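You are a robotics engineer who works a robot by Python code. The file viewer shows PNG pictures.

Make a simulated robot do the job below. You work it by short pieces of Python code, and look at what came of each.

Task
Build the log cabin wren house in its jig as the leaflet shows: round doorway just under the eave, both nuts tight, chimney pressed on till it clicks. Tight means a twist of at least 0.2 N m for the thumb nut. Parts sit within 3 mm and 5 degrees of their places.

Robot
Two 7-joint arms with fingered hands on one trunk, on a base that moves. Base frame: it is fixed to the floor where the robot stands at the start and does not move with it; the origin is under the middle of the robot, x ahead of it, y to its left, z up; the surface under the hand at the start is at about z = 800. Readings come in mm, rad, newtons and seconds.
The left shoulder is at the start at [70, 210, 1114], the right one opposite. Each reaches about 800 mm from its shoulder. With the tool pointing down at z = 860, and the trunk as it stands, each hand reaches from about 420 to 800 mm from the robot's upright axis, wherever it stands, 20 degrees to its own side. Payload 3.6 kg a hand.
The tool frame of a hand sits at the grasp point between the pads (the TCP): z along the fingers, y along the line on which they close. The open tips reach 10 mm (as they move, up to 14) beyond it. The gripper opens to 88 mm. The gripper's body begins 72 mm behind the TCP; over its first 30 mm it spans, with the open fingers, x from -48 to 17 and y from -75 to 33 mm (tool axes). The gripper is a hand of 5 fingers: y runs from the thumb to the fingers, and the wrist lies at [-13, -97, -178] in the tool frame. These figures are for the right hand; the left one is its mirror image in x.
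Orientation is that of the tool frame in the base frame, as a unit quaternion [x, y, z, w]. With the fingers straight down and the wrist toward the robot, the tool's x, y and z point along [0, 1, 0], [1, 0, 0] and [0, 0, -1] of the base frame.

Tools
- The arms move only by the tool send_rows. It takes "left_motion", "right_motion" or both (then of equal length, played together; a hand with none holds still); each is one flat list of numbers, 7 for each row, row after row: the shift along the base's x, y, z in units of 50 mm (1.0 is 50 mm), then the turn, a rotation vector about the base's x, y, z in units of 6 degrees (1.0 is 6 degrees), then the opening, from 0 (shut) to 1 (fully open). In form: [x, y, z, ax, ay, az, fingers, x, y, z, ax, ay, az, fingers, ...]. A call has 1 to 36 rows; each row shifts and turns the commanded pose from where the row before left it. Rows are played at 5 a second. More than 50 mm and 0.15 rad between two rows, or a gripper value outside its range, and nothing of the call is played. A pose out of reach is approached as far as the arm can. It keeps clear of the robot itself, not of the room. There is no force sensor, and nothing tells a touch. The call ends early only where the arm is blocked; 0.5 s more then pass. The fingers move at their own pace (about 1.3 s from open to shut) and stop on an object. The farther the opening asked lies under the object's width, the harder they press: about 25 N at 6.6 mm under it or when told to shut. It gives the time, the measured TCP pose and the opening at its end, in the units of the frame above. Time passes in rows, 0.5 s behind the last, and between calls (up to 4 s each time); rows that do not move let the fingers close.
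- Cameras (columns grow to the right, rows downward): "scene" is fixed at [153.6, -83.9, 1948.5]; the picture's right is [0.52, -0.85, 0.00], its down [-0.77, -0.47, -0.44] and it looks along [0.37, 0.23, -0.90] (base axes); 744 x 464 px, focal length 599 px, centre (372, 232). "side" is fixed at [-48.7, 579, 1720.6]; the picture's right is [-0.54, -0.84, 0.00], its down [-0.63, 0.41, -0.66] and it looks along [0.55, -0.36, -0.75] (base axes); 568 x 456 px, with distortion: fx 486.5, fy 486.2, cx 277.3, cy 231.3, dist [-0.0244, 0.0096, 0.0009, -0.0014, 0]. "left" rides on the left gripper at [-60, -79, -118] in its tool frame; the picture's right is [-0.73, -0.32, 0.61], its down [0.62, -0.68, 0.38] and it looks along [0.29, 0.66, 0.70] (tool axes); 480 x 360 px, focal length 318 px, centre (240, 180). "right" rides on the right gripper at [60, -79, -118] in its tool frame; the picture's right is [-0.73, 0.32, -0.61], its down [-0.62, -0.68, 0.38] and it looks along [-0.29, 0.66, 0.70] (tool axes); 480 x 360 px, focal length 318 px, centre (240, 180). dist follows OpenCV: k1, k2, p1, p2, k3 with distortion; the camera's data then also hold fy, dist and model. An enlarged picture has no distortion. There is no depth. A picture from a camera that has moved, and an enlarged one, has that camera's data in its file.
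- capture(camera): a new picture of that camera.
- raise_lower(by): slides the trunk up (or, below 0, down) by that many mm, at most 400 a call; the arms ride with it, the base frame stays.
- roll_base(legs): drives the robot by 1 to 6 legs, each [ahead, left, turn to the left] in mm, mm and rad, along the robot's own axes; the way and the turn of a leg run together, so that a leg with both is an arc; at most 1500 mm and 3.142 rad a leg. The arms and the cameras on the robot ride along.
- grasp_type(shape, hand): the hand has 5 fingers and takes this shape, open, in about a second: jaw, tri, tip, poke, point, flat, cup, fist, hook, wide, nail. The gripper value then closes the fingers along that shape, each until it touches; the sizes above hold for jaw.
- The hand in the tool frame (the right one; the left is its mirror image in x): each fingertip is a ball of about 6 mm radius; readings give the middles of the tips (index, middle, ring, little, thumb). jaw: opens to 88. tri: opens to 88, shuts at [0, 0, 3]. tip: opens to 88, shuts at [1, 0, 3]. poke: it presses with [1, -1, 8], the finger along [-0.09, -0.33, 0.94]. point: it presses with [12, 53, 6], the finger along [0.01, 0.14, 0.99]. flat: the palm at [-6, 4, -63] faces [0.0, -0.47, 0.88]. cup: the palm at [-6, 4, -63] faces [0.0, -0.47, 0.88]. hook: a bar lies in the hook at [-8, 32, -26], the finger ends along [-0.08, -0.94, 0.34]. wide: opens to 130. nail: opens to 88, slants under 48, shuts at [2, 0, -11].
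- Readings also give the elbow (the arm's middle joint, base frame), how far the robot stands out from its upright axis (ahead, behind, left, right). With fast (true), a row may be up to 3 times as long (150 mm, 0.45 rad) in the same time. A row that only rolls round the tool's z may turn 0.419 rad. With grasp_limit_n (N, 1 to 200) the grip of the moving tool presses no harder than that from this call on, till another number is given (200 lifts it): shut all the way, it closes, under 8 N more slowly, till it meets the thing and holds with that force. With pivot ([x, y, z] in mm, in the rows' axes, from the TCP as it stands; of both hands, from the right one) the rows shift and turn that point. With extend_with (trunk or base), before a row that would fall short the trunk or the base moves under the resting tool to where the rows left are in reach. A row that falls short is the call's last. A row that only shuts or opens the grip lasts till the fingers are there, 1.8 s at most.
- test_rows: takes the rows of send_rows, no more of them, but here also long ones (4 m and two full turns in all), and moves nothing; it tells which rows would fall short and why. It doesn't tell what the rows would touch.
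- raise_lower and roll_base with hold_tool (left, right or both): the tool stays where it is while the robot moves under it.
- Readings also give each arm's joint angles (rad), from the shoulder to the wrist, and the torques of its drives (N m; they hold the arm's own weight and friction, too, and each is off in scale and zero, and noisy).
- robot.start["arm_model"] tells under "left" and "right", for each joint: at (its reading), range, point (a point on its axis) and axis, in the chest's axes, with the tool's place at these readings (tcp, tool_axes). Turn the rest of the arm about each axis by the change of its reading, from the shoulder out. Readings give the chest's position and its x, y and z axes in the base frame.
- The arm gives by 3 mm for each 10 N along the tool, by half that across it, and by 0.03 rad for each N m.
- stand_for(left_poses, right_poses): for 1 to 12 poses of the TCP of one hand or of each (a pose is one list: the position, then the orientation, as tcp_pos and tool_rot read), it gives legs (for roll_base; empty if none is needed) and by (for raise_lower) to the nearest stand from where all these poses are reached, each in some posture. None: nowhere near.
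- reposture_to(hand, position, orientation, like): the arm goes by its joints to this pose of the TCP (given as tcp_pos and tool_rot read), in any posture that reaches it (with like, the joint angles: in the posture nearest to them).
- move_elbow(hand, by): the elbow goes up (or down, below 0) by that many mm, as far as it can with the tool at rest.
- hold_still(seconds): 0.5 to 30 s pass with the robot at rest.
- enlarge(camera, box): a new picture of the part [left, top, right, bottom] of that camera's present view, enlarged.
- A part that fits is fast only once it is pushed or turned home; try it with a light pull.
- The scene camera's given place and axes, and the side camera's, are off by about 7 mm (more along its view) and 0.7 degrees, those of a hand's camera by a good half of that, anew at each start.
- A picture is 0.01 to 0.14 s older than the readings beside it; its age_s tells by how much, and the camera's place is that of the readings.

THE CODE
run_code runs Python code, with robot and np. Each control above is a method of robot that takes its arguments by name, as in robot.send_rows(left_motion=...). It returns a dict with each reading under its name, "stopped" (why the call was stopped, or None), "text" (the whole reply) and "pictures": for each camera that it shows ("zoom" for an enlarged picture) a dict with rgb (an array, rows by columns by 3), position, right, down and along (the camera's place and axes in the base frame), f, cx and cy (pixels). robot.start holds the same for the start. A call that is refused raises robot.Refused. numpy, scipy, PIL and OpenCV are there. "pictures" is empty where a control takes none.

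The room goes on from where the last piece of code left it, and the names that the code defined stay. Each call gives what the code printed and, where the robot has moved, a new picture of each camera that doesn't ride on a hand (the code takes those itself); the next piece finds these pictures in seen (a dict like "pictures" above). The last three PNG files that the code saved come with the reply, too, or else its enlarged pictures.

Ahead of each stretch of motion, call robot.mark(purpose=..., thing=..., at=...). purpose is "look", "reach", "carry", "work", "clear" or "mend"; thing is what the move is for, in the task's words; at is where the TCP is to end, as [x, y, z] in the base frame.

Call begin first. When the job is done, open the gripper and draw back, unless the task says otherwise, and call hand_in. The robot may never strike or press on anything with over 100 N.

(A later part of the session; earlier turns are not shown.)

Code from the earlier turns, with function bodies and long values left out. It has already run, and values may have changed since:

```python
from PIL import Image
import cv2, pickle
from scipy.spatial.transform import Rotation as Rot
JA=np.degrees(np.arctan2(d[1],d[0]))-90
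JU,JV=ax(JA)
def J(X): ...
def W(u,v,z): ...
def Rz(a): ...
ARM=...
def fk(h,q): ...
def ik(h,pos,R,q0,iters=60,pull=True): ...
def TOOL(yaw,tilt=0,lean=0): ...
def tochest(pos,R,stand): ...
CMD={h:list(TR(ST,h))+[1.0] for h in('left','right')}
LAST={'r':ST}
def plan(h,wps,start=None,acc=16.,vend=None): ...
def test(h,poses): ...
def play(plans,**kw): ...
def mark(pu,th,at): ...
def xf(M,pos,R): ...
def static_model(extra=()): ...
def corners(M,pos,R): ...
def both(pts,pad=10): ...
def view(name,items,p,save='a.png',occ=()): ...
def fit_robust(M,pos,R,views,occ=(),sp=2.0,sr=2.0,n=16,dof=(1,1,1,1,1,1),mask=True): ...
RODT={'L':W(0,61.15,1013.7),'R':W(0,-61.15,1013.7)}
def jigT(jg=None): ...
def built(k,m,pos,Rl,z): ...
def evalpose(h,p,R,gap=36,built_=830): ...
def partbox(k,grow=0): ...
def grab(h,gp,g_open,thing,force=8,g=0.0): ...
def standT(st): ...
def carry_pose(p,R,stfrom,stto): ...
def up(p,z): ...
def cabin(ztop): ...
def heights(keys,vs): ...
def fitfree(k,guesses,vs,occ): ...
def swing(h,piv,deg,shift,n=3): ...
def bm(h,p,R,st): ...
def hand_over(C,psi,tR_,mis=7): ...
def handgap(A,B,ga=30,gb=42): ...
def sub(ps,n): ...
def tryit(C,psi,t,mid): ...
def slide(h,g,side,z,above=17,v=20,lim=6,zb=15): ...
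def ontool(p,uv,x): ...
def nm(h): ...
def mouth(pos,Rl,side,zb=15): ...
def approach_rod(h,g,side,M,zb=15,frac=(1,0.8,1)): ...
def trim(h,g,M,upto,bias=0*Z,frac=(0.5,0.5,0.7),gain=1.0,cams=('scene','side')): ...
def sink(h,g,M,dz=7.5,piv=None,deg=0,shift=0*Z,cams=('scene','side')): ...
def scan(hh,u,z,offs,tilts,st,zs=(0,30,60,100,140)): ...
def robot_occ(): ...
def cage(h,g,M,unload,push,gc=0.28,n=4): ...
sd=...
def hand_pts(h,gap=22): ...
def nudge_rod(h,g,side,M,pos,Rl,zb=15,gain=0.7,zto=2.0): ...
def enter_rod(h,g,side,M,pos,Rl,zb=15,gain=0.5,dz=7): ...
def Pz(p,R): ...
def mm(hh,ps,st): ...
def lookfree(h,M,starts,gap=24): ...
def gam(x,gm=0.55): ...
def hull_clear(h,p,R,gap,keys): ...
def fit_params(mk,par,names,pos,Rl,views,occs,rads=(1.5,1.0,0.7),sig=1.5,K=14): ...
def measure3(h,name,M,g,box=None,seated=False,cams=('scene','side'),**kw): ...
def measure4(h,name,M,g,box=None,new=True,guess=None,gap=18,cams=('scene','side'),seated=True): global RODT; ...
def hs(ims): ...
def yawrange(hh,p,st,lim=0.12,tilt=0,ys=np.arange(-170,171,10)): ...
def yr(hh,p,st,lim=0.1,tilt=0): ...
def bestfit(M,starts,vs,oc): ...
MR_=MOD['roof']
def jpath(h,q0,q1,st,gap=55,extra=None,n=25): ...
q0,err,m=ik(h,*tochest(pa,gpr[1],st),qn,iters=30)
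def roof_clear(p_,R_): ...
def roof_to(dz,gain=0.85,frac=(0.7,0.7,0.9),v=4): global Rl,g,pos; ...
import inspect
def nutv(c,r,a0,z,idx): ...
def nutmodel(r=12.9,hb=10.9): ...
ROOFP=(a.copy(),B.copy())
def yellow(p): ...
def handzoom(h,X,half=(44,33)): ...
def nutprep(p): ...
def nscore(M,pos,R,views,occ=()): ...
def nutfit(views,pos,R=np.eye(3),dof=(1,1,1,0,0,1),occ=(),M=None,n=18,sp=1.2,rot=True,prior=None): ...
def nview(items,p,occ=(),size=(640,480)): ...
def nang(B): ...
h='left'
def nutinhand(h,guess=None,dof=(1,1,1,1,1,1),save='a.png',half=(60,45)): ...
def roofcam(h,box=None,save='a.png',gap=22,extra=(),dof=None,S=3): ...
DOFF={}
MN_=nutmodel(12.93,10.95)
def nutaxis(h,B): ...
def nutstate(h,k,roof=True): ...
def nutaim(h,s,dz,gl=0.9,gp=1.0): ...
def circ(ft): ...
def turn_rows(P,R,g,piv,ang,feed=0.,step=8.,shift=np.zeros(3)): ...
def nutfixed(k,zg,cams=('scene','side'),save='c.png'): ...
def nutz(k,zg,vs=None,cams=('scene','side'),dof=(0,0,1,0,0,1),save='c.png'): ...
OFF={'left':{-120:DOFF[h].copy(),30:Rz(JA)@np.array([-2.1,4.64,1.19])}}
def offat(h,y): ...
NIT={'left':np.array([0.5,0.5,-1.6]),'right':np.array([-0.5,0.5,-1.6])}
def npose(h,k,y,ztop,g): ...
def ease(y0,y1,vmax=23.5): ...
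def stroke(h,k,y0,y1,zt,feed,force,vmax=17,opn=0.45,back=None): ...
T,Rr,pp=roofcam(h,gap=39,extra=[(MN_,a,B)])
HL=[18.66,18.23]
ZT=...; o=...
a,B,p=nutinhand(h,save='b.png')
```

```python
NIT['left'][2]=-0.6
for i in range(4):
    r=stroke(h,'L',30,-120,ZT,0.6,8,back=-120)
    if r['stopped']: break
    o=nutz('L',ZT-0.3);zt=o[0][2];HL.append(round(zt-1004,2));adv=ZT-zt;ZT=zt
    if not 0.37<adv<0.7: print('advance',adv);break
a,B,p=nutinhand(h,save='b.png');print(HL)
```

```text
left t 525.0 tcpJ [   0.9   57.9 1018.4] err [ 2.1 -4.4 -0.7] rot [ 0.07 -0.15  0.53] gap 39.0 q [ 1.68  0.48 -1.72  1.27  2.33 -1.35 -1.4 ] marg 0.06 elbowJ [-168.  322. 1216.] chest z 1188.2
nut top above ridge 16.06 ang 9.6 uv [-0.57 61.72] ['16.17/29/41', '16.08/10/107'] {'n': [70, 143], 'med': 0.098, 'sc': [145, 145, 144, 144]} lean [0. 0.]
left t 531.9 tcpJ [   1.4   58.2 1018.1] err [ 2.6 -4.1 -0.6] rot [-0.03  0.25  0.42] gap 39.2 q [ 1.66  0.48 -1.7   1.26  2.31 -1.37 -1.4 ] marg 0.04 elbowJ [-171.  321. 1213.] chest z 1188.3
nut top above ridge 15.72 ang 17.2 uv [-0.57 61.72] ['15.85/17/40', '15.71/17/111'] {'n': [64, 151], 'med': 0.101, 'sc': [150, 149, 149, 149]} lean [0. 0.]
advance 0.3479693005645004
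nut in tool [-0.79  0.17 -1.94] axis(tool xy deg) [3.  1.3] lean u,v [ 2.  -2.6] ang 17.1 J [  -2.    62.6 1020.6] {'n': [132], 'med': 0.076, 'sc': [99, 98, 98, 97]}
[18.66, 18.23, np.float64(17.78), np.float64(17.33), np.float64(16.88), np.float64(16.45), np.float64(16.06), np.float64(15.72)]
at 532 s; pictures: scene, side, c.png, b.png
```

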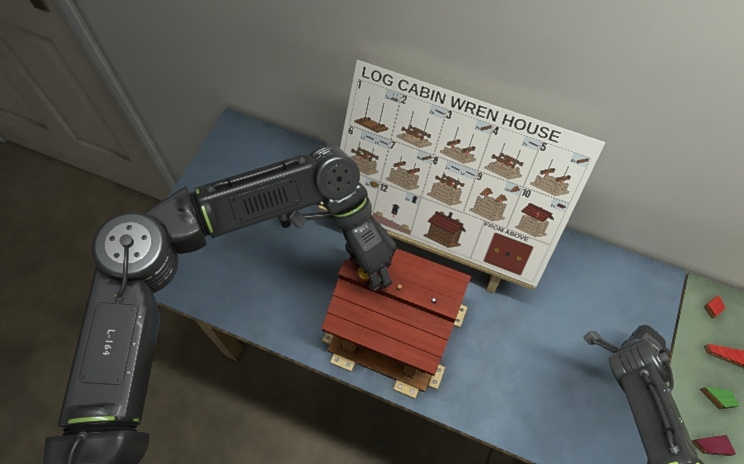

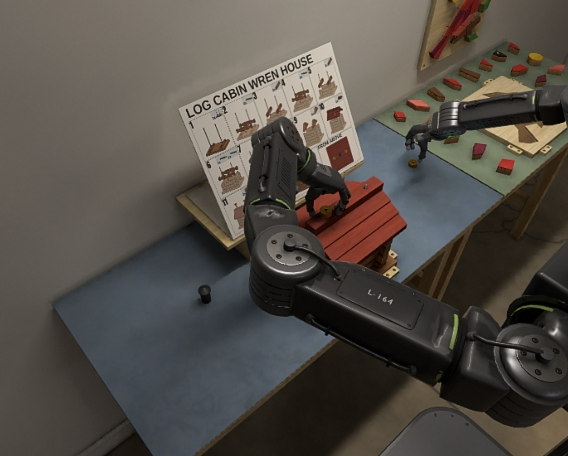

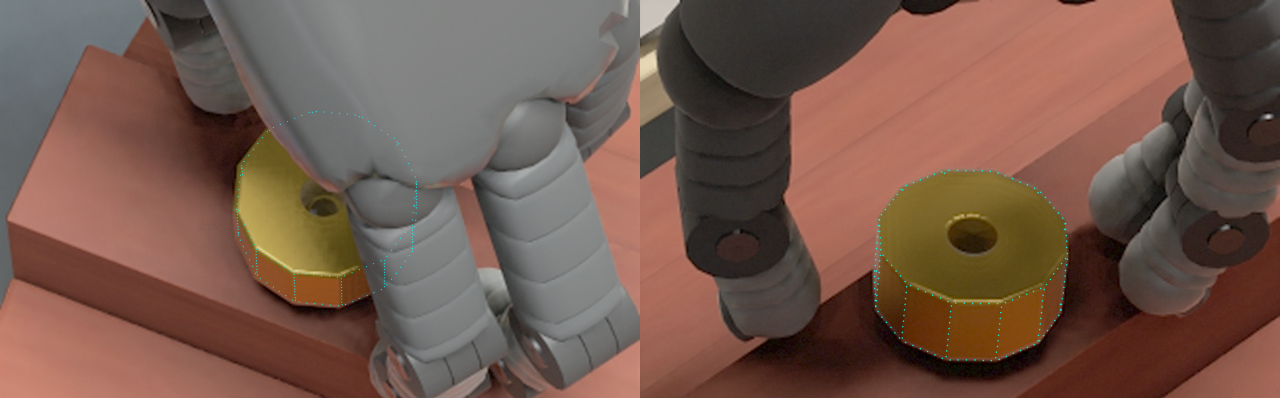

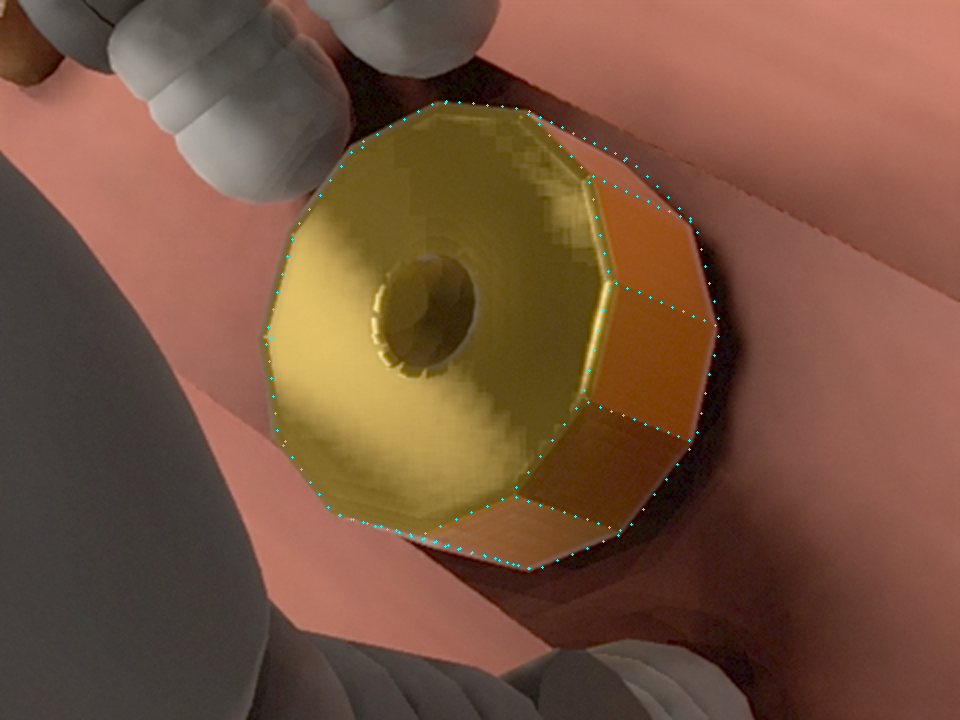

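```python
ang=nang(o[1])
for i in range(5):
    r=stroke(h,'L',30,-120,ZT,0.5,8,back=-120)
    if r['stopped']: break
    o=nutz('L',ZT-0.3);zt=o[0][2];HL.append(round(zt-1004,2));adv=ZT-zt;ZT=zt;da=(nang(o[1])-ang)%30;ang=nang(o[1])
    if not (0.28<adv<0.7 and 3<da<10): print('advance',adv,'da',da);break
a,B,p=nutinhand(h,save='b.png');print(HL)
```

```text
left t 538.7 tcpJ [   1.3   57.1 1017.6] err [ 2.5 -5.2 -0.8] rot [0.15 0.07 0.53] gap 39.2 q [ 1.67  0.48 -1.71  1.27  2.32 -1.36 -1.39] marg 0.05 elbowJ [-175.  319. 1216.] chest z 1187.7
nut top above ridge 15.28 ang 23.9 uv [-0.57 61.72] ['15.48/24/52', '15.28/24/102'] {'n': [75, 136], 'med': 0.093, 'sc': [154, 152, 152, 152]} lean [0. 0.]
left t 545.3 tcpJ [   0.7   58.  1017.2] err [ 1.9 -4.3 -0.8] rot [-0.03  0.25  0.42] gap 38.7 q [ 1.67  0.48 -1.71  1.27  2.32 -1.36 -1.4 ] marg 0.05 elbowJ [-172.  323. 1214.] chest z 1187.0
nut top above ridge 14.89 ang 3.5 uv [-0.57 61.72] ['14.95/3/44', '14.87/5/110'] {'n': [71, 142], 'med': 0.083, 'sc': [154, 153, 152, 151]} lean [0. 0.]
left t 552.0 tcpJ [   2.8   58.8 1018.2] err [ 4.  -3.5  0.6] rot [0.08 0.22 0.42] gap 40.4 q [ 1.67  0.48 -1.7   1.26  2.31 -1.37 -1.39] marg 0.04 elbowJ [-171.  319. 1210.] chest z 1185.1
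nut top above ridge 14.73 ang 14.0 uv [-0.57 61.72] ['14.56/12/42', '14.73/14/103'] {'n': [68, 138], 'med': 0.094, 'sc': [140, 139, 139, 139]} lean [0. 0.]
advance 0.1551438787951156 da 10.505300435321935
nut in tool [0.76 1.61 1.79] axis(tool xy deg) [0.7 1. ] lean u,v [ 0.1 -1.2] ang 14.6 J [  -1.4   60.5 1015.8] {'n': [138], 'med': 0.074, 'sc': [104, 102, 100, 99]}
[18.66, 18.23, np.float64(17.78), np.float64(17.33), np.float64(16.88), np.float64(16.45), np.float64(16.06), np.float64(15.72), np.float64(15.28), np.float64(14.89), np.float64(14.73)]
at 552 s; pictures: scene, side, c.png, b.png
```

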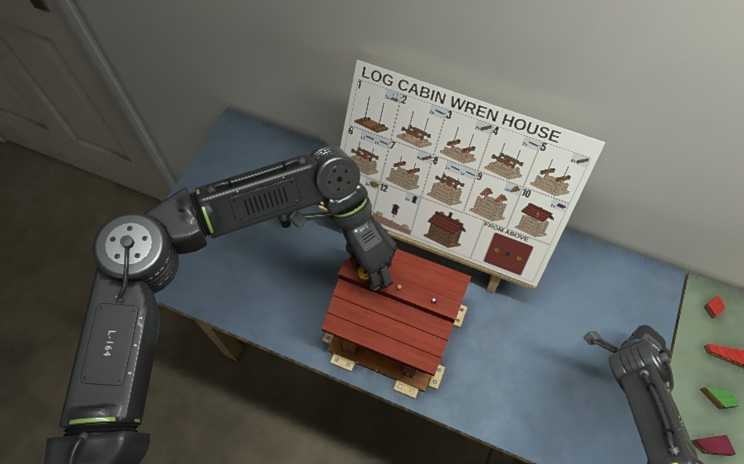

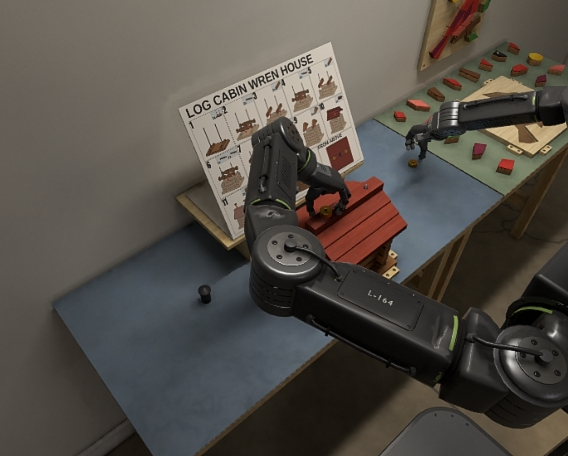

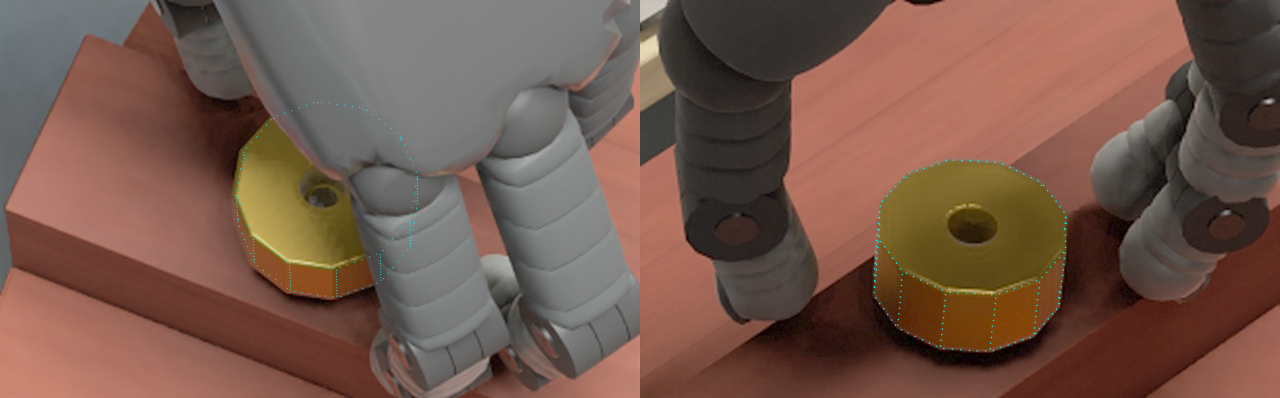

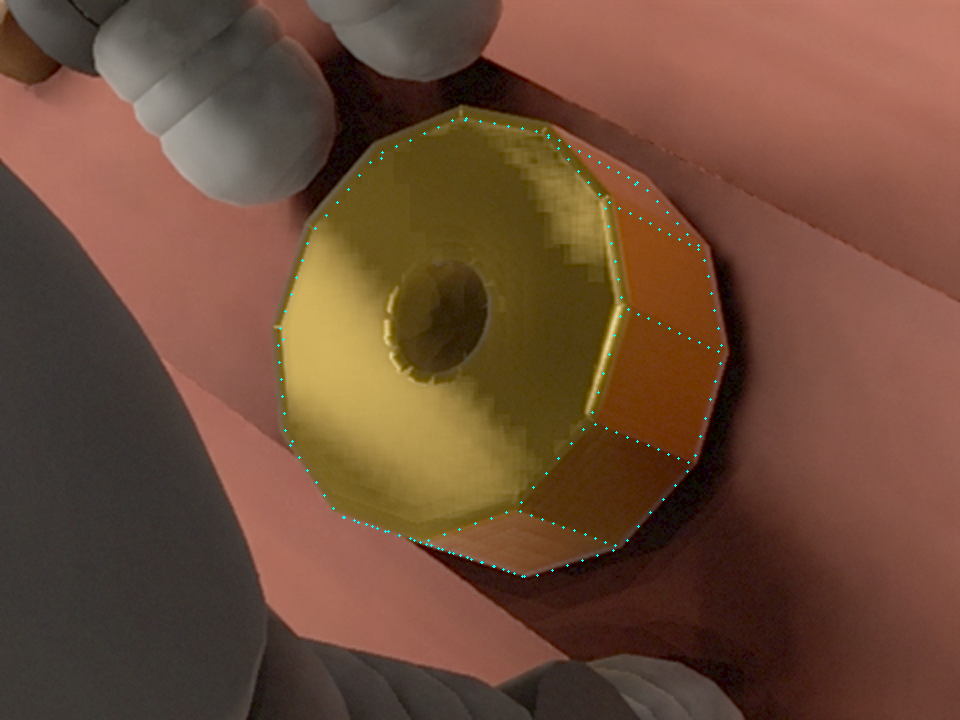

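```python
NIT['left'][2]=-1.2
ps=[npose(h,'L',y,ZT,0.45) for y in ease(-120,14)];ps.append((ps[-1][0],ps[-1][1],0.))
mark('work','thumb nut',ps[-1][0]);r=play({h:ps},grasp_limit_n=200);TQ=[np.array(r['left_joint torques'])];print(r['left_fingertips'],TQ[-1])
a,B,p=nutinhand(h,save='a.png')
ps=[npose(h,'L',y,ZT,0.) for y in ease(14,-11,6)]
r=play({h:ps});TQ.append(np.array(r['left_joint torques']));print(r['left_fingertips'],TQ[-1])
a,B,p=nutinhand(h,save='b.png')
```

```text
left t 555.3 tcpJ [   0.4   61.  1018.9] err [ 3.3 -4.2  0.3] rot [0.16 0.01 0.47] gap 17.5 q [ 2.12  0.37 -2.17  1.93  1.25 -1.18  1.88] marg 0.24 elbowJ [-197.  292. 1326.] chest z 1186.0
[[-7.6, 14.0, 2.8], [6.9, 13.1, 2.2], [20.3, -6.2, -48.7], [30.0, -7.2, -54.0], [0.1, -17.7, 1.4]] [14.46  0.28  7.47 -2.35 -0.67  0.03  0.05]
nut in tool [3.49 1.2  1.41] axis(tool xy deg) [0.8 1. ] lean u,v [0.8 1. ] ang 14.8 J [  -2.5   68.9 1017.2] {'n': [129], 'med': 0.057, 'sc': [97, 95, 92, 92]}
left t 557.1 tcpJ [   0.8   63.3 1018.3] err [ 3.7 -1.4 -0. ] rot [0.09 0.07 0.68] gap 14.9 q [ 2.12  0.51 -2.19  1.98  1.18 -0.91  1.47] marg 0.38 elbowJ [-209.  333. 1320.] chest z 1185.7
[[-5.8, 14.7, 3.2], [7.5, 10.5, 3.0], [21.6, -4.3, -55.6], [31.5, -5.4, -58.4], [-5.2, -16.1, 2.4]] [14.29 -0.52  8.77 -1.09 -0.38  1.07 -0.02]
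nut in tool [1.24 0.76 0.25] axis(tool xy deg) [0.4 2.2] lean u,v [ 2.2 -0.1] ang 16.4 J [  -1.8   65.7 1018.1] {'n': [103], 'med': 0.08, 'sc': [76, 75, 75, 74]}
at 557 s; pictures: scene, side, a.png, b.png
```

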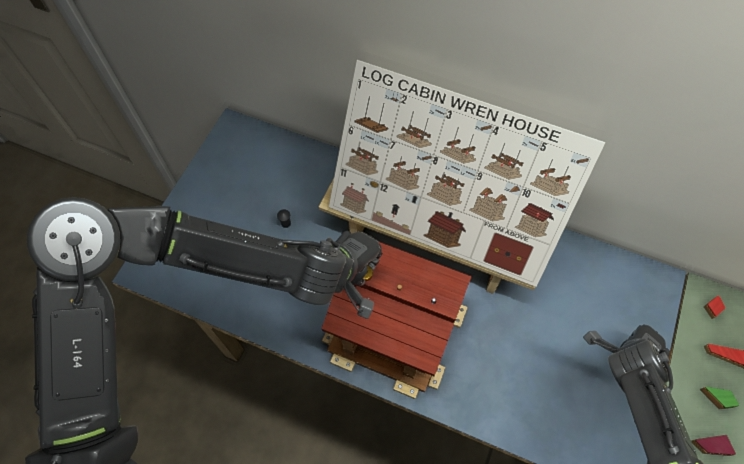

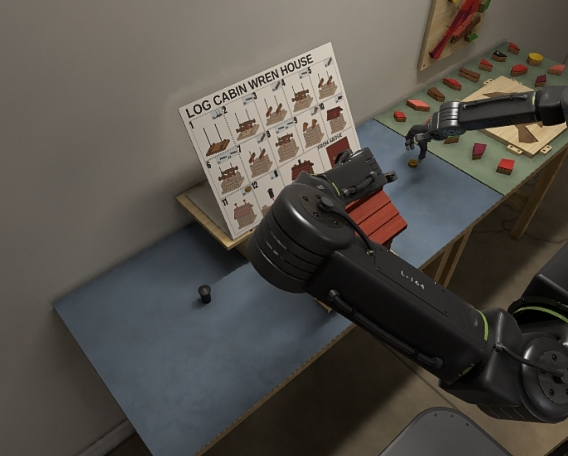

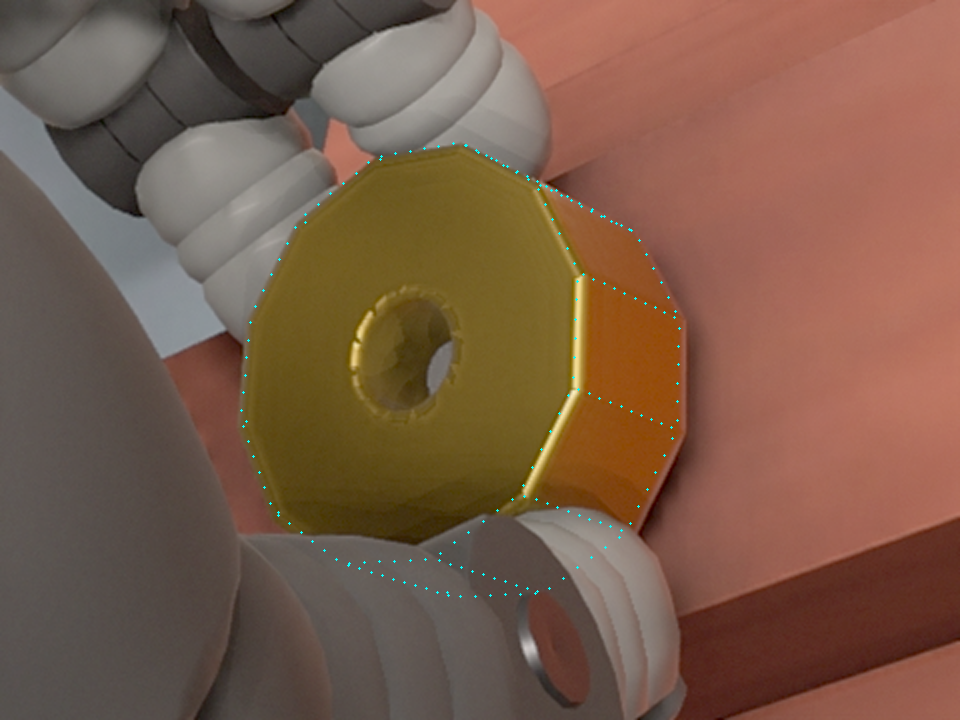

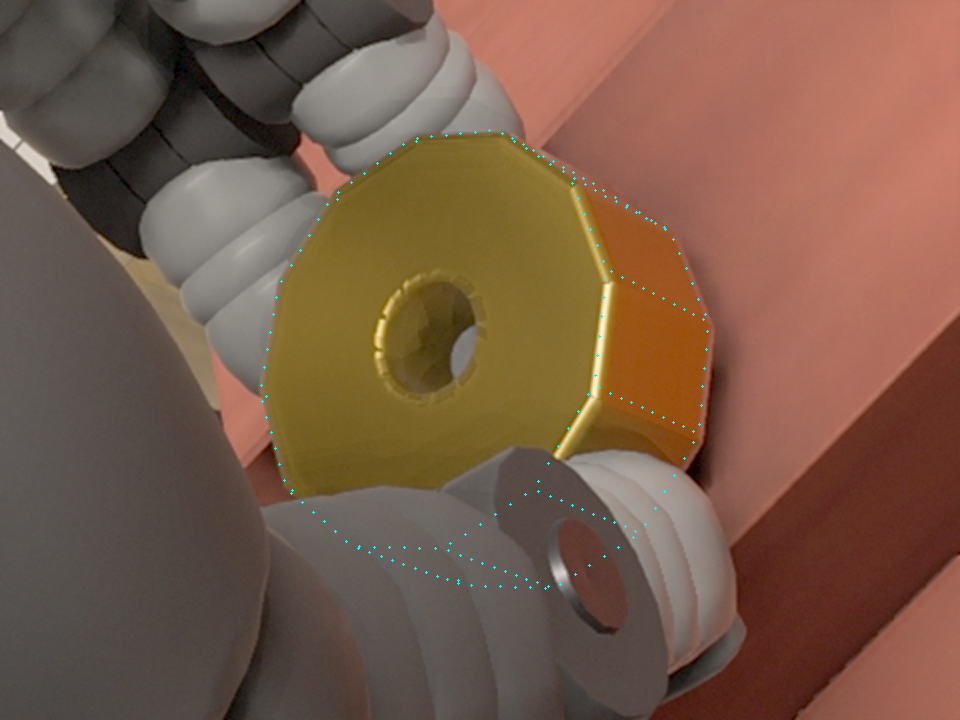

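```python
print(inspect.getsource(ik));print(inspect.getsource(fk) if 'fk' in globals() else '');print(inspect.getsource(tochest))
def torq(h,n=12):
    T=np.array([robot.capture(camera=h)[h+'_joint torques'] for i in range(n)]);return T.mean(0),T.std(0)
m,sd=torq(h,8);print(m.round(3),sd.round(3))
print(ARM['left'])
```

```text
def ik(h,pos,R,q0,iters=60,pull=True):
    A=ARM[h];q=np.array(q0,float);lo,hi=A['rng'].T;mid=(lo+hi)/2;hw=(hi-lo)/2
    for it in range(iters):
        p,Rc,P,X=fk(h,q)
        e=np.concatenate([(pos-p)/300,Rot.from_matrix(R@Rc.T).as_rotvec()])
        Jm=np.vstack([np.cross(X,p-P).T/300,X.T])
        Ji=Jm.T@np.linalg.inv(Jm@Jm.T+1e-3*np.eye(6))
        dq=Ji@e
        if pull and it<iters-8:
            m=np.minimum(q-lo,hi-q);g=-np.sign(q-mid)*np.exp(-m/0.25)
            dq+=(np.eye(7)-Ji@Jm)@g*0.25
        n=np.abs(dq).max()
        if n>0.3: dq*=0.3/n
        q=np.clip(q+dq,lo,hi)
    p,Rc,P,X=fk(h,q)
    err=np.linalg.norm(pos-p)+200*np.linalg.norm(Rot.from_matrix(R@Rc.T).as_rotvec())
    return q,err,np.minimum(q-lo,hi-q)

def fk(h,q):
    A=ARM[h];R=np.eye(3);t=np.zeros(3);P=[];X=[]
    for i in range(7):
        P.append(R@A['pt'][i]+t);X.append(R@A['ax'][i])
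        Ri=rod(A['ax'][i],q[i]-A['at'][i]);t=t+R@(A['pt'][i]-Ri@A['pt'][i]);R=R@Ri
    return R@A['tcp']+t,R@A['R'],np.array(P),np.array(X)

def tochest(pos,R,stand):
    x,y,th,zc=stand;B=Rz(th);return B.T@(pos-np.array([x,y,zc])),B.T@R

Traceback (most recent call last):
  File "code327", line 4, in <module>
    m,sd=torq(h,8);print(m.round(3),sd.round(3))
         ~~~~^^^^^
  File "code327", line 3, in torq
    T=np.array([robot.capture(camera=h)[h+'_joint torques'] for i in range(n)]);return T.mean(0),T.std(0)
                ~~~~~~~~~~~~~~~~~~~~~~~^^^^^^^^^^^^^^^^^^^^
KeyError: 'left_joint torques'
at 557 s; pictures: none, as the robot has not moved
```

```python
rr=robot.capture(camera=h);print(rr.keys());print(rr['text'])
q=np.array(LAST['r']['left_joint angles']);p_,R_,P_,X_=fk(h,q)
for i in range(7): print(i+1,'axis in tool',(R_.T@X_[i]).round(2),'moment arm (m) for F in tool',(R_.T@np.cross(X_[i],p_-P_[i])/1000).round(3))
print([x for x in dir(robot) if not x.startswith('_')])
```

```text
dict_keys(['stopped', 'text', 'taken', 'pictures'])
taken
1 axis in tool [-0.98  0.18 -0.  ] moment arm (m) for F in tool [ 0.031  0.165 -0.452]
2 axis in tool [-0.09 -0.51 -0.85] moment arm (m) for F in tool [ 0.315  0.066 -0.074]
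3 axis in tool [-0.61 -0.65  0.45] moment arm (m) for F in tool [-0.322  0.075 -0.327]
4 axis in tool [0.53 0.09 0.84] moment arm (m) for F in tool [-0.184 -0.353  0.153]
5 axis in tool [ 0.78 -0.44 -0.44] moment arm (m) for F in tool [-0.034 -0.134  0.07 ]
6 axis in tool [-0.1  -0.79  0.6 ] moment arm (m) for F in tool [-0.199  0.011 -0.02 ]
7 axis in tool [ 0.  -0.6 -0.8] moment arm (m) for F in tool [-0.03   0.01  -0.008]
['Refused', 'start']
at 557 s; pictures: none, as the robot has not moved
```

```python
ps=[npose(h,'L',y,ZT,0.) for y in ease(-11,-31,6)]
mark('work','thumb nut',ps[-1][0])
r=play({h:ps});TQ.append(np.array(r['left_joint torques']));print(r['left_fingertips'],TQ[-1])
a,B,p=nutinhand(h,save='b.png')
o=nutz('L',ZT)
```

```text
left t 558.7 tcpJ [   1.3   58.1 1020. ] err [ 4.  -6.1  1.8] rot [-0.06 -0.41  0.45] gap 5.0 q [ 2.08  0.6  -2.15  1.95  1.3  -0.71  0.98] marg 0.41 elbowJ [-215.  359. 1300.] chest z 1184.8
[[-6.1, 5.0, 1.6], [6.1, 8.6, 3.1], [21.6, -4.3, -55.6], [31.5, -5.4, -58.4], [8.7, 5.7, -5.1]] [ 9.91 -0.57  3.99  0.5   0.61 -1.04 -0.22]
nut in tool [-1.23 -2.78 -5.56] axis(tool xy deg) [-1.6 -1.4] lean u,v [-2.  -0.6] ang 23.1 J [  -5.7   64.6 1023.7] {'n': [174], 'med': 0.084, 'sc': [70, 69, 66, 66]}
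nut top above ridge 14.59 ang 4.9 uv [-0.57 61.72] ['15.36/5/38', '14.74/23/19'] {'n': [111, 34], 'med': 0.085, 'sc': [56, 54, 54, 53]} lean [0. 0.]
at 559 s; pictures: scene, side, b.png, c.png
```

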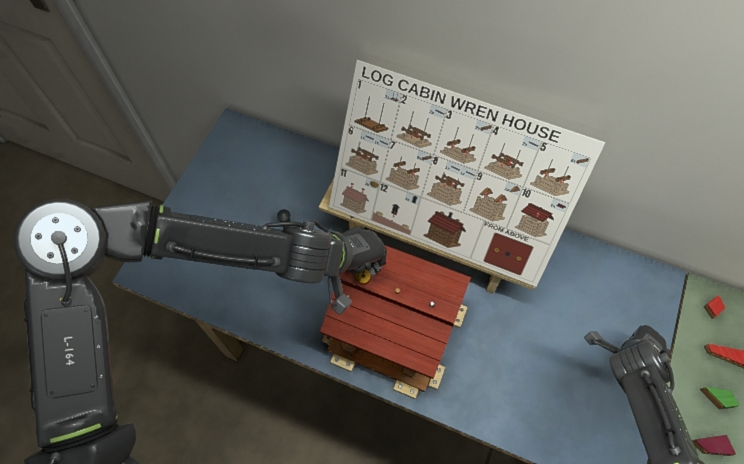

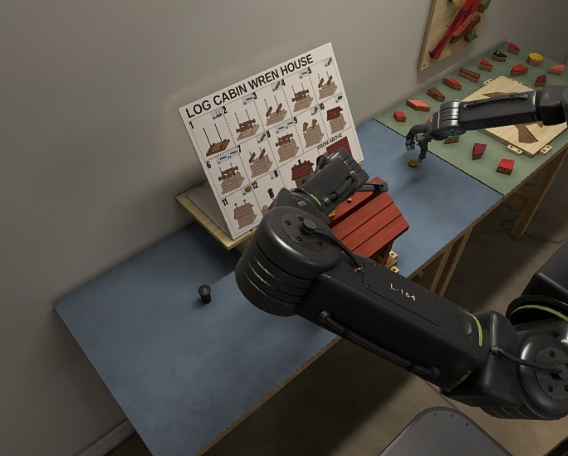

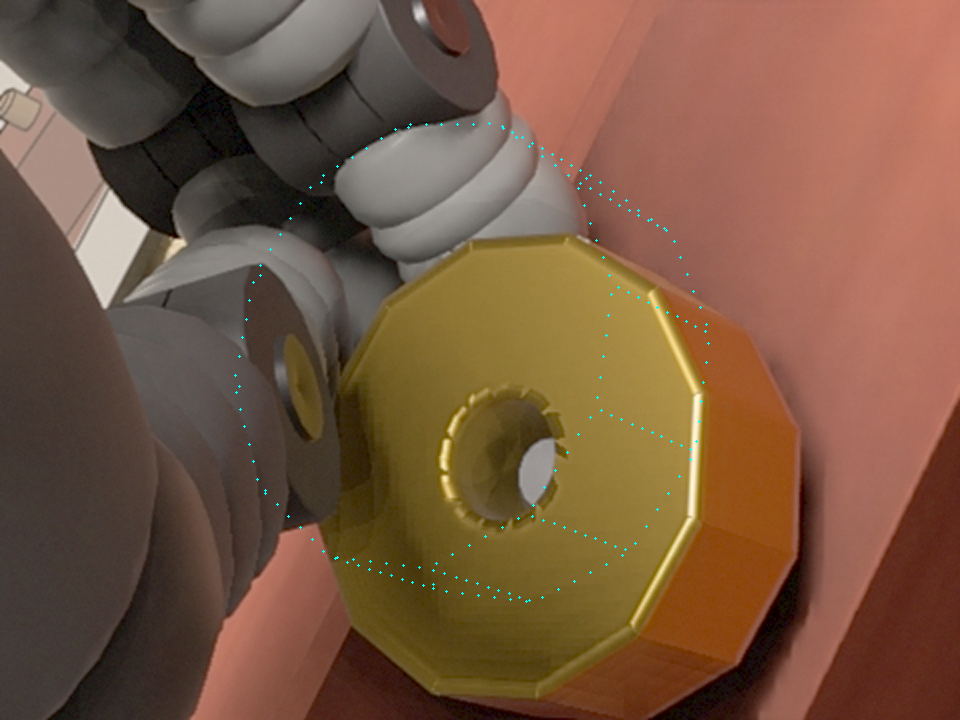

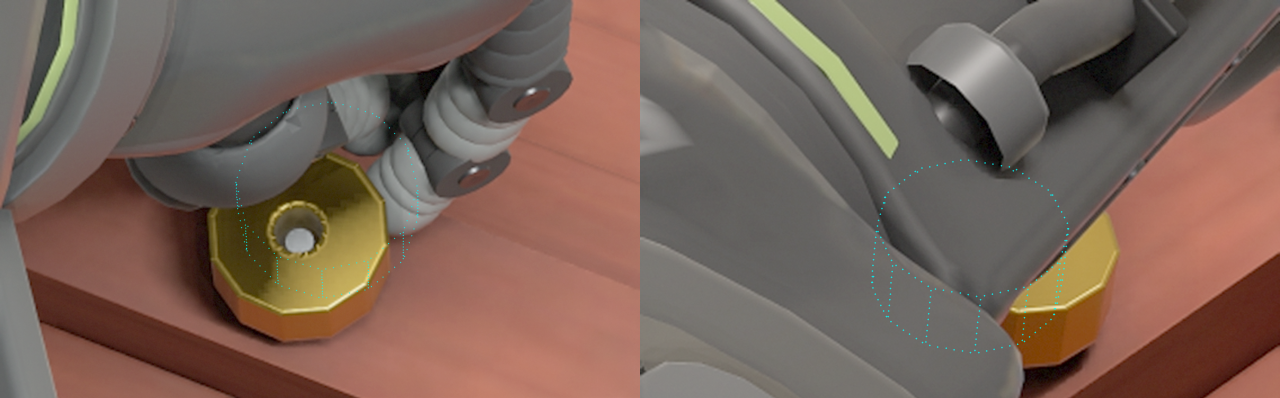

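```python
vs=both(np.vstack([corners(MR_,*ROOFP),W(-110,110,797),W(-110,-110,797),W(110,110,797)]),3)
Rj,tj=jigT();S=xf(static_model(),tj,Rj);ro=robot_occ()
a_,B_,info=fit_robust(MR_,ROOFP[0]-6*JU,ROOFP[1],vs,occ=ro,sp=2.5,n=8);print(J(a_).round(1),np.degrees(Rz(JA).T@Rot.from_matrix(B_@ROOFP[1].T).as_rotvec()).round(2),info)
ims=[view('',[(MR_,a_,B_)],q,None,ro) for q in vs];Image.fromarray(np.hstack([cv2.copyMakeBorder(im,0,464-im.shape[0],0,0,0) for im in ims])).save('a.png')
p=robot.capture(camera=h)['pictures'][h];Image.fromarray(gam(p['rgb'])).resize((960,720),Image.BICUBIC).save('b.png')
a,B,p=nutinhand(h,guess=CMD[h][0]+CMD[h][1]@np.array([-3,-9,-1.]),save='c.png')
```

```text
[  -9.4    0.6 1008.1] [-0.14 -2.47  0.01] {'n': [1841, 734], 'med': 0.098, 'scores': [1802, 1801, 1801, 1801]}
nut in tool [ -2.1  -10.75  -3.23] axis(tool xy deg) [ 0.3 -0.4] lean u,v [-0.2  0.4] ang 27.9 J [ -13.    68.  1021.4] {'n': [130], 'med': 0.045, 'sc': [109, 109, 109, 109]}
at 559 s; pictures: a.png, b.png, c.png
```

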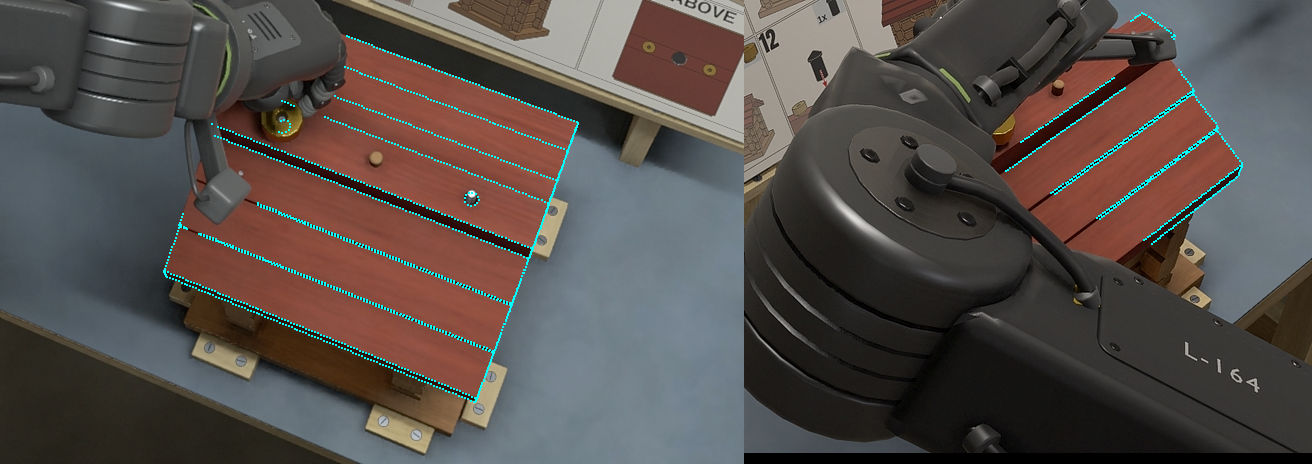

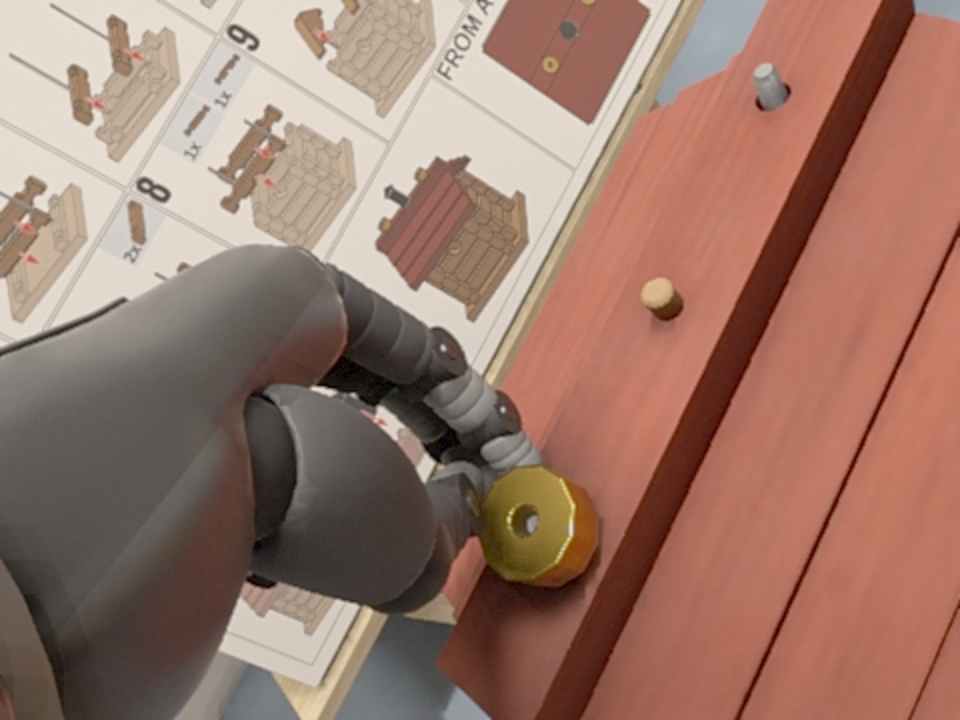

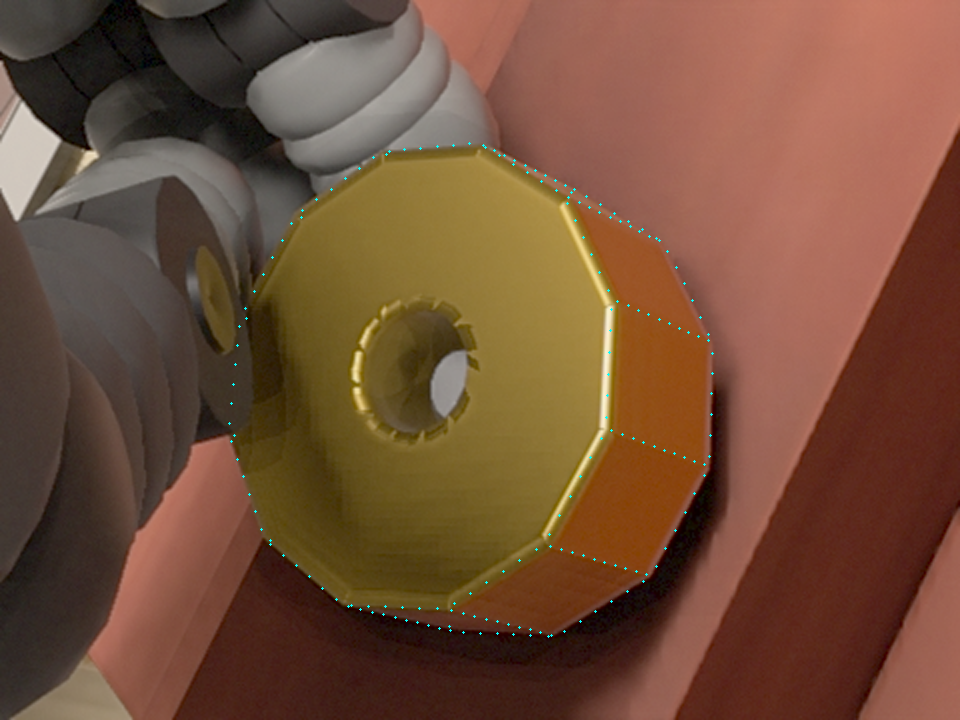

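```python
P,R=CMD[h][:2]
P1=P+12*JU-[0,0,2.0];P2=P1+4*JU+[0,0,3];P3=P2-2*JU+[0,0,17]
ps=plan(h,[dict(p=P1,v=2.0,b=2),dict(p=P2,v=4,b=2),dict(p=P3,v=8)],acc=3);ps.append((P3,R,0.45))
print(len(ps),test(h,ps));mark('mend','thumb nut',P3)
r=play({h:ps},grasp_limit_n=8);print(r['left_fingertips'])
vs=both(np.vstack([corners(MR_,*ROOFP),W(-110,110,797),W(-110,-110,797),W(110,110,797)]),3);ro=robot_occ()
a_,B_,info=fit_robust(MR_,ROOFP[0],ROOFP[1],vs,occ=ro,sp=1.5,n=6);print(J(a_).round(2),np.degrees(Rz(JA).T@Rot.from_matrix(B_@ROOFP[1].T).as_rotvec()).round(2),info)
ims=[view('',[(MR_,a_,B_)],q,None,ro) for q in vs];Image.fromarray(np.hstack([cv2.copyMakeBorder(im,0,464-im.shape[0],0,0,0) for im in ims])).save('a.png')
o=nutz('L',ZT,dof=(1,1,0,0,0,1),cams=('scene',))
a,B,p=nutinhand(h,guess=up(RODT['L'],ZT)+offat(h,-31),save='b.png')
```

```text
13 every row is in reach
left t 562.5 tcpJ [  13.6   61.3 1036.5] err [ 2.3 -3.   0.3] rot [-0.05 -0.15  0.45] gap 37.5 q [ 2.09  0.6  -2.13  1.89  1.4  -0.73  0.88] marg 0.44 elbowJ [-216.  356. 1304.] chest z 1185.9
[[-6.6, 24.9, 4.1], [7.0, 25.2, 4.2], [21.2, -5.4, -46.9], [30.9, -5.6, -53.0], [-0.2, -25.8, 2.6]]
[  -1.16    0.62 1004.22] [-0.09 -0.06 -0.  ] {'n': [1845, 833], 'med': 0.094, 'scores': [1826, 1825, 1825, 1825]}
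nut top above ridge 14.73 ang 28.2 uv [-0.84 62.34] ['14.73/28/79'] {'n': [120], 'med': 0.106, 'sc': [79, 78, 78, 78]} lean [0. 0.]
nut in tool [-1.94 -7.5  27.41] axis(tool xy deg) [-2.5 -1.4] lean u,v [-2.5 -1.4] ang 28.0 J [   3.9   66.5 1008.7] {'n': [131], 'med': 0.038, 'sc': [109, 100, 99, 98]}
at 563 s; pictures: scene, side, a.png, c.png, b.png
```

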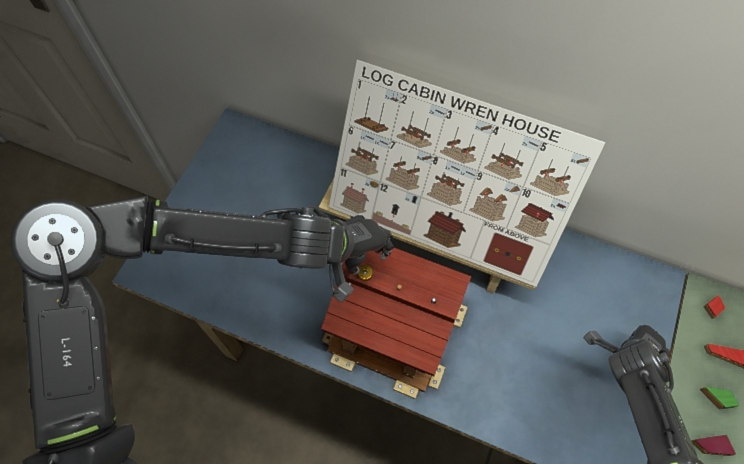

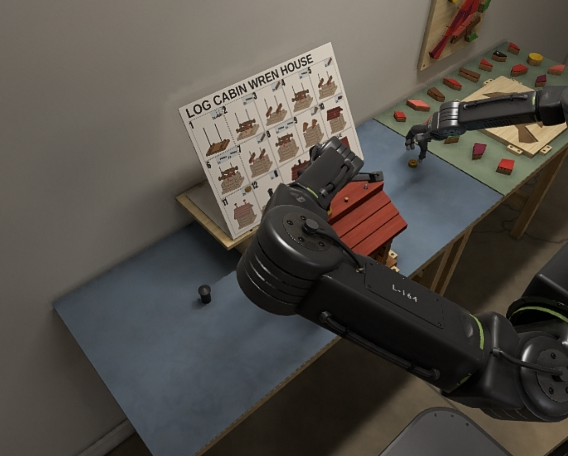

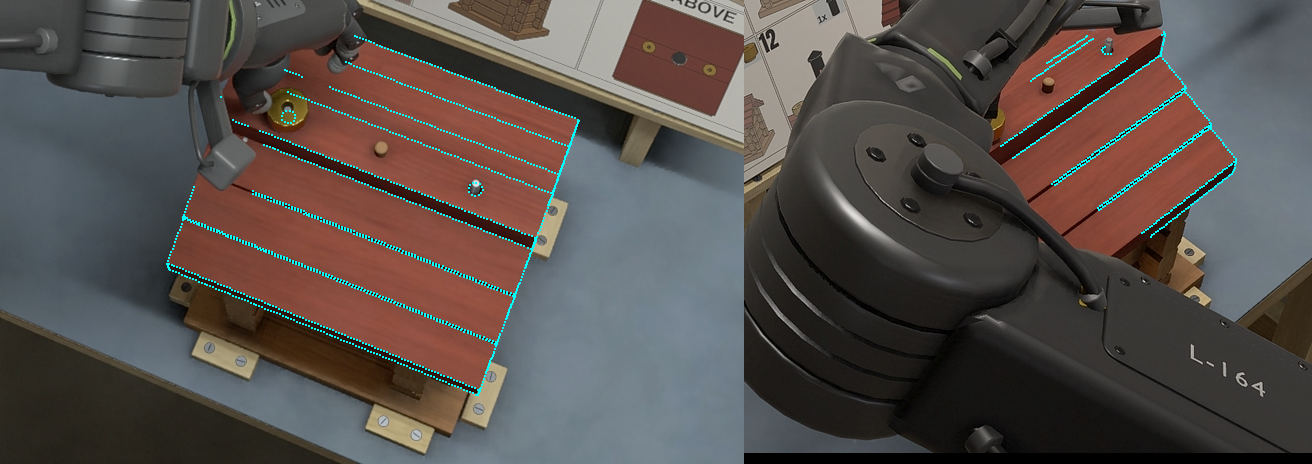

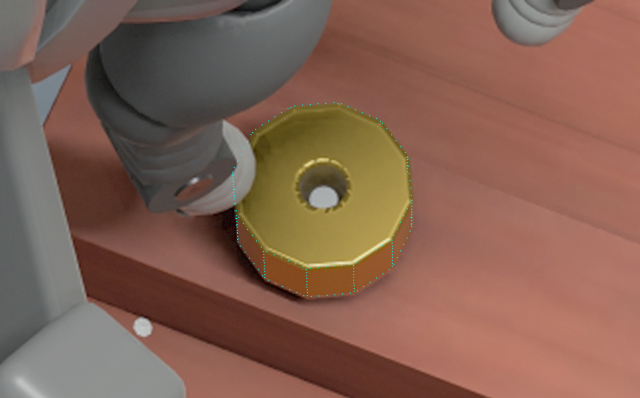

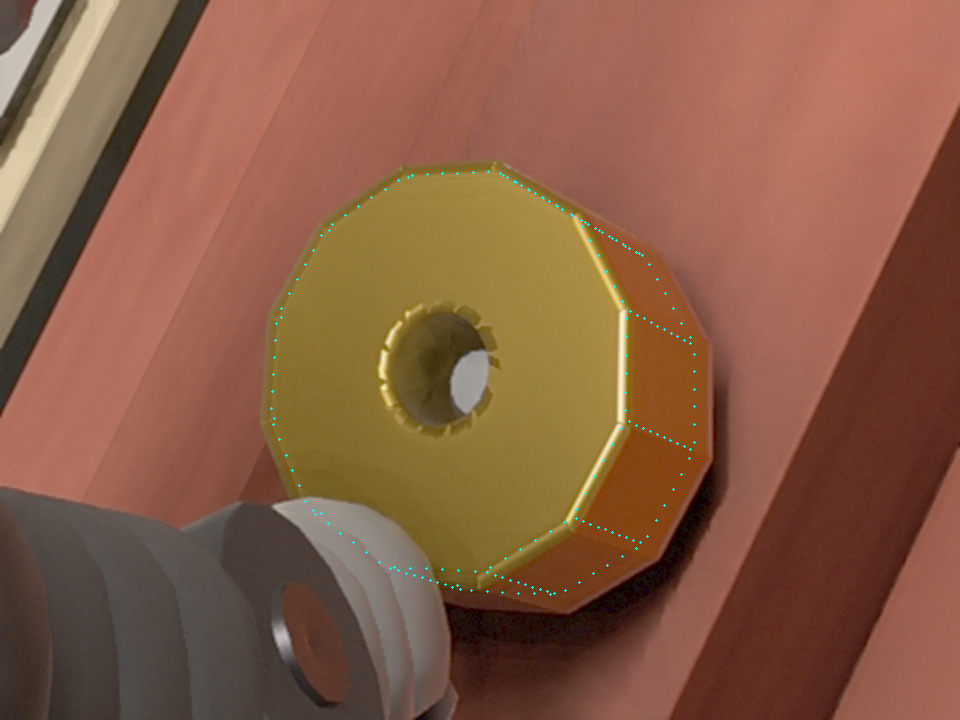

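```python
ROOFP=(a_.copy(),B_.copy())
t=robot.test_rows(left_motion=[0,0,0,0,0,0,0.45]);print(t.keys());print(t['text'][:600])
TQ.append(np.array(LAST['r']['left_joint torques']));print(np.array(TQ))
def jac(h,q):
    p_,R_,P_,X_=fk(h,np.array(q));return np.hstack([np.cross(X_,p_-P_)@R_/1000,X_@R_])
SIG=np.array([.35,.35,.3,.3,.12,.12,.035])
def wrench(h,q,dt,sig=SIG):
    Jm=jac(h,q);A=np.vstack([Jm/sig[:,None],np.diag([0,0,0,1/0.08,1/0.08,0])[3:5]]);b=np.r_[dt/sig,0,0]
    w=np.linalg.lstsq(A,b,rcond=None)[0];C=np.linalg.inv(A.T@A);return w.round(2),np.sqrt(np.diag(C)).round(2),(dt-Jm@w).round(2)
print(wrench(h,[2.08,0.6,-2.15,1.95,1.3,-0.71,0.98],TQ[2]-TQ[3]))
```

```text
dict_keys(['stopped', 'text', 'every row is in reach', 'left fingertips at the last pose, as now bent (base frame)', 'pictures'])
every row is in reach
left fingertips at the last pose, as now bent (base frame): [[512.0, 112.0, 1032.0], [517.0, 125.0, 1032.0], [493.0, 149.0, 1083.0], [497.0, 159.0, 1089.0], [467.0, 137.0, 1033.0]]
[[14.46  0.28  7.47 -2.35 -0.67  0.03  0.05]
 [14.29 -0.52  8.77 -1.09 -0.38  1.07 -0.02]
 [ 9.91 -0.57  3.99  0.5   0.61 -1.04 -0.22]
 [13.91 -0.56  7.96 -1.57 -0.2   0.54  0.  ]]
(array([ 1.81, -7.41,  6.64,  0.03,  0.04,  0.01]), array([0.49, 0.99, 0.79, 0.08, 0.07, 0.06]), array([-0.09, -0.48,  0.27, -0.18,  0.04, -0.14, -0.  ]))
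at 563 s; pictures: scene, side
```

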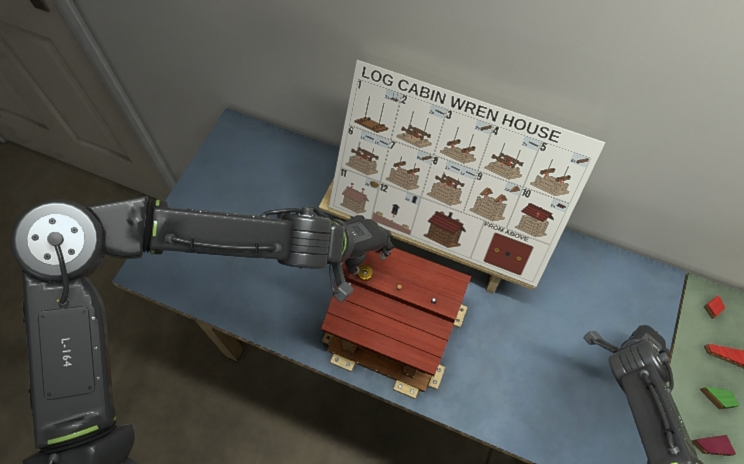

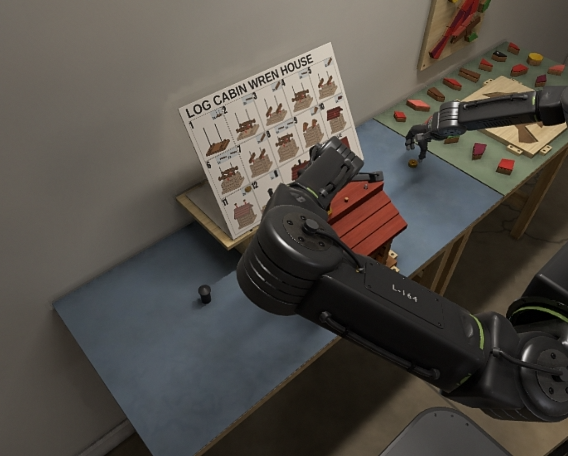

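```python
for k in 'LR': RODT[k]=RODT[k]-0.55*JU+0.42*JV
ZT=1004+14.75;OFF['left'][30]=Rz(JA)@np.array([-1.8,4.5,0.5]);NIT['left']=np.array([0.3,0.2,-3.6])
tgt=npose(h,'L',-2,ZT,0.45)
ps=plan(h,[dict(p=tgt[0]+[0,0,13],R=TOOL(-8),v=14,b=5),dict(p=tgt[0],R=tgt[1],v=8)],acc=8);print(len(ps),test(h,ps))
mark('reach','thumb nut',tgt[0]);r=play({h:ps});B0=np.array(r['left_joint torques']);Q0=np.array(r['left_joint angles']);print(B0)
a,B,p=nutinhand(h,save='b.png',guess=up(RODT['L'],ZT)+offat(h,-2));HZ=[p]
DOFF[h]=offat(h,-2);T,Rr,pp=roofcam(h,gap=39,extra=[(MN_,a,B)]);print('nut top in tool by roof',(CMD[h][1].T@(T(up(RODT['L'],ZT))-CMD[h][0])).round(2))
```

```text
16 every row is in reach
left t 566.2 tcpJ [   0.7   61.4 1015.4] err [ 3.5 -4.  -0.1] rot [0.01 0.16 0.43] gap 37.6 q [ 2.09  0.48 -2.15  1.98  1.17 -1.04  1.61] marg 0.38 elbowJ [-205.  324. 1312.] chest z 1186.0
[13.33 -0.31  7.68 -1.71 -0.33 -0.05 -0.05]
nut in tool [ 1.18 -0.09 -3.54] axis(tool xy deg) [0.8 2.3] lean u,v [2.3 0.8] ang 28.2 J [  -2.9   66.5 1019. ] {'n': [134], 'med': 0.054, 'sc': [111, 110, 110, 110]}
roof seen off by [-1.91  3.67  0.09] rot [0.07 0.3  0.24] {'n': [639], 'med': 0.056, 'scores': [404, 404, 404, 404]}
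nut top in tool by roof [ 0.41 -0.37 -3.41]
at 566 s; pictures: scene, side, b.png, a.png
```

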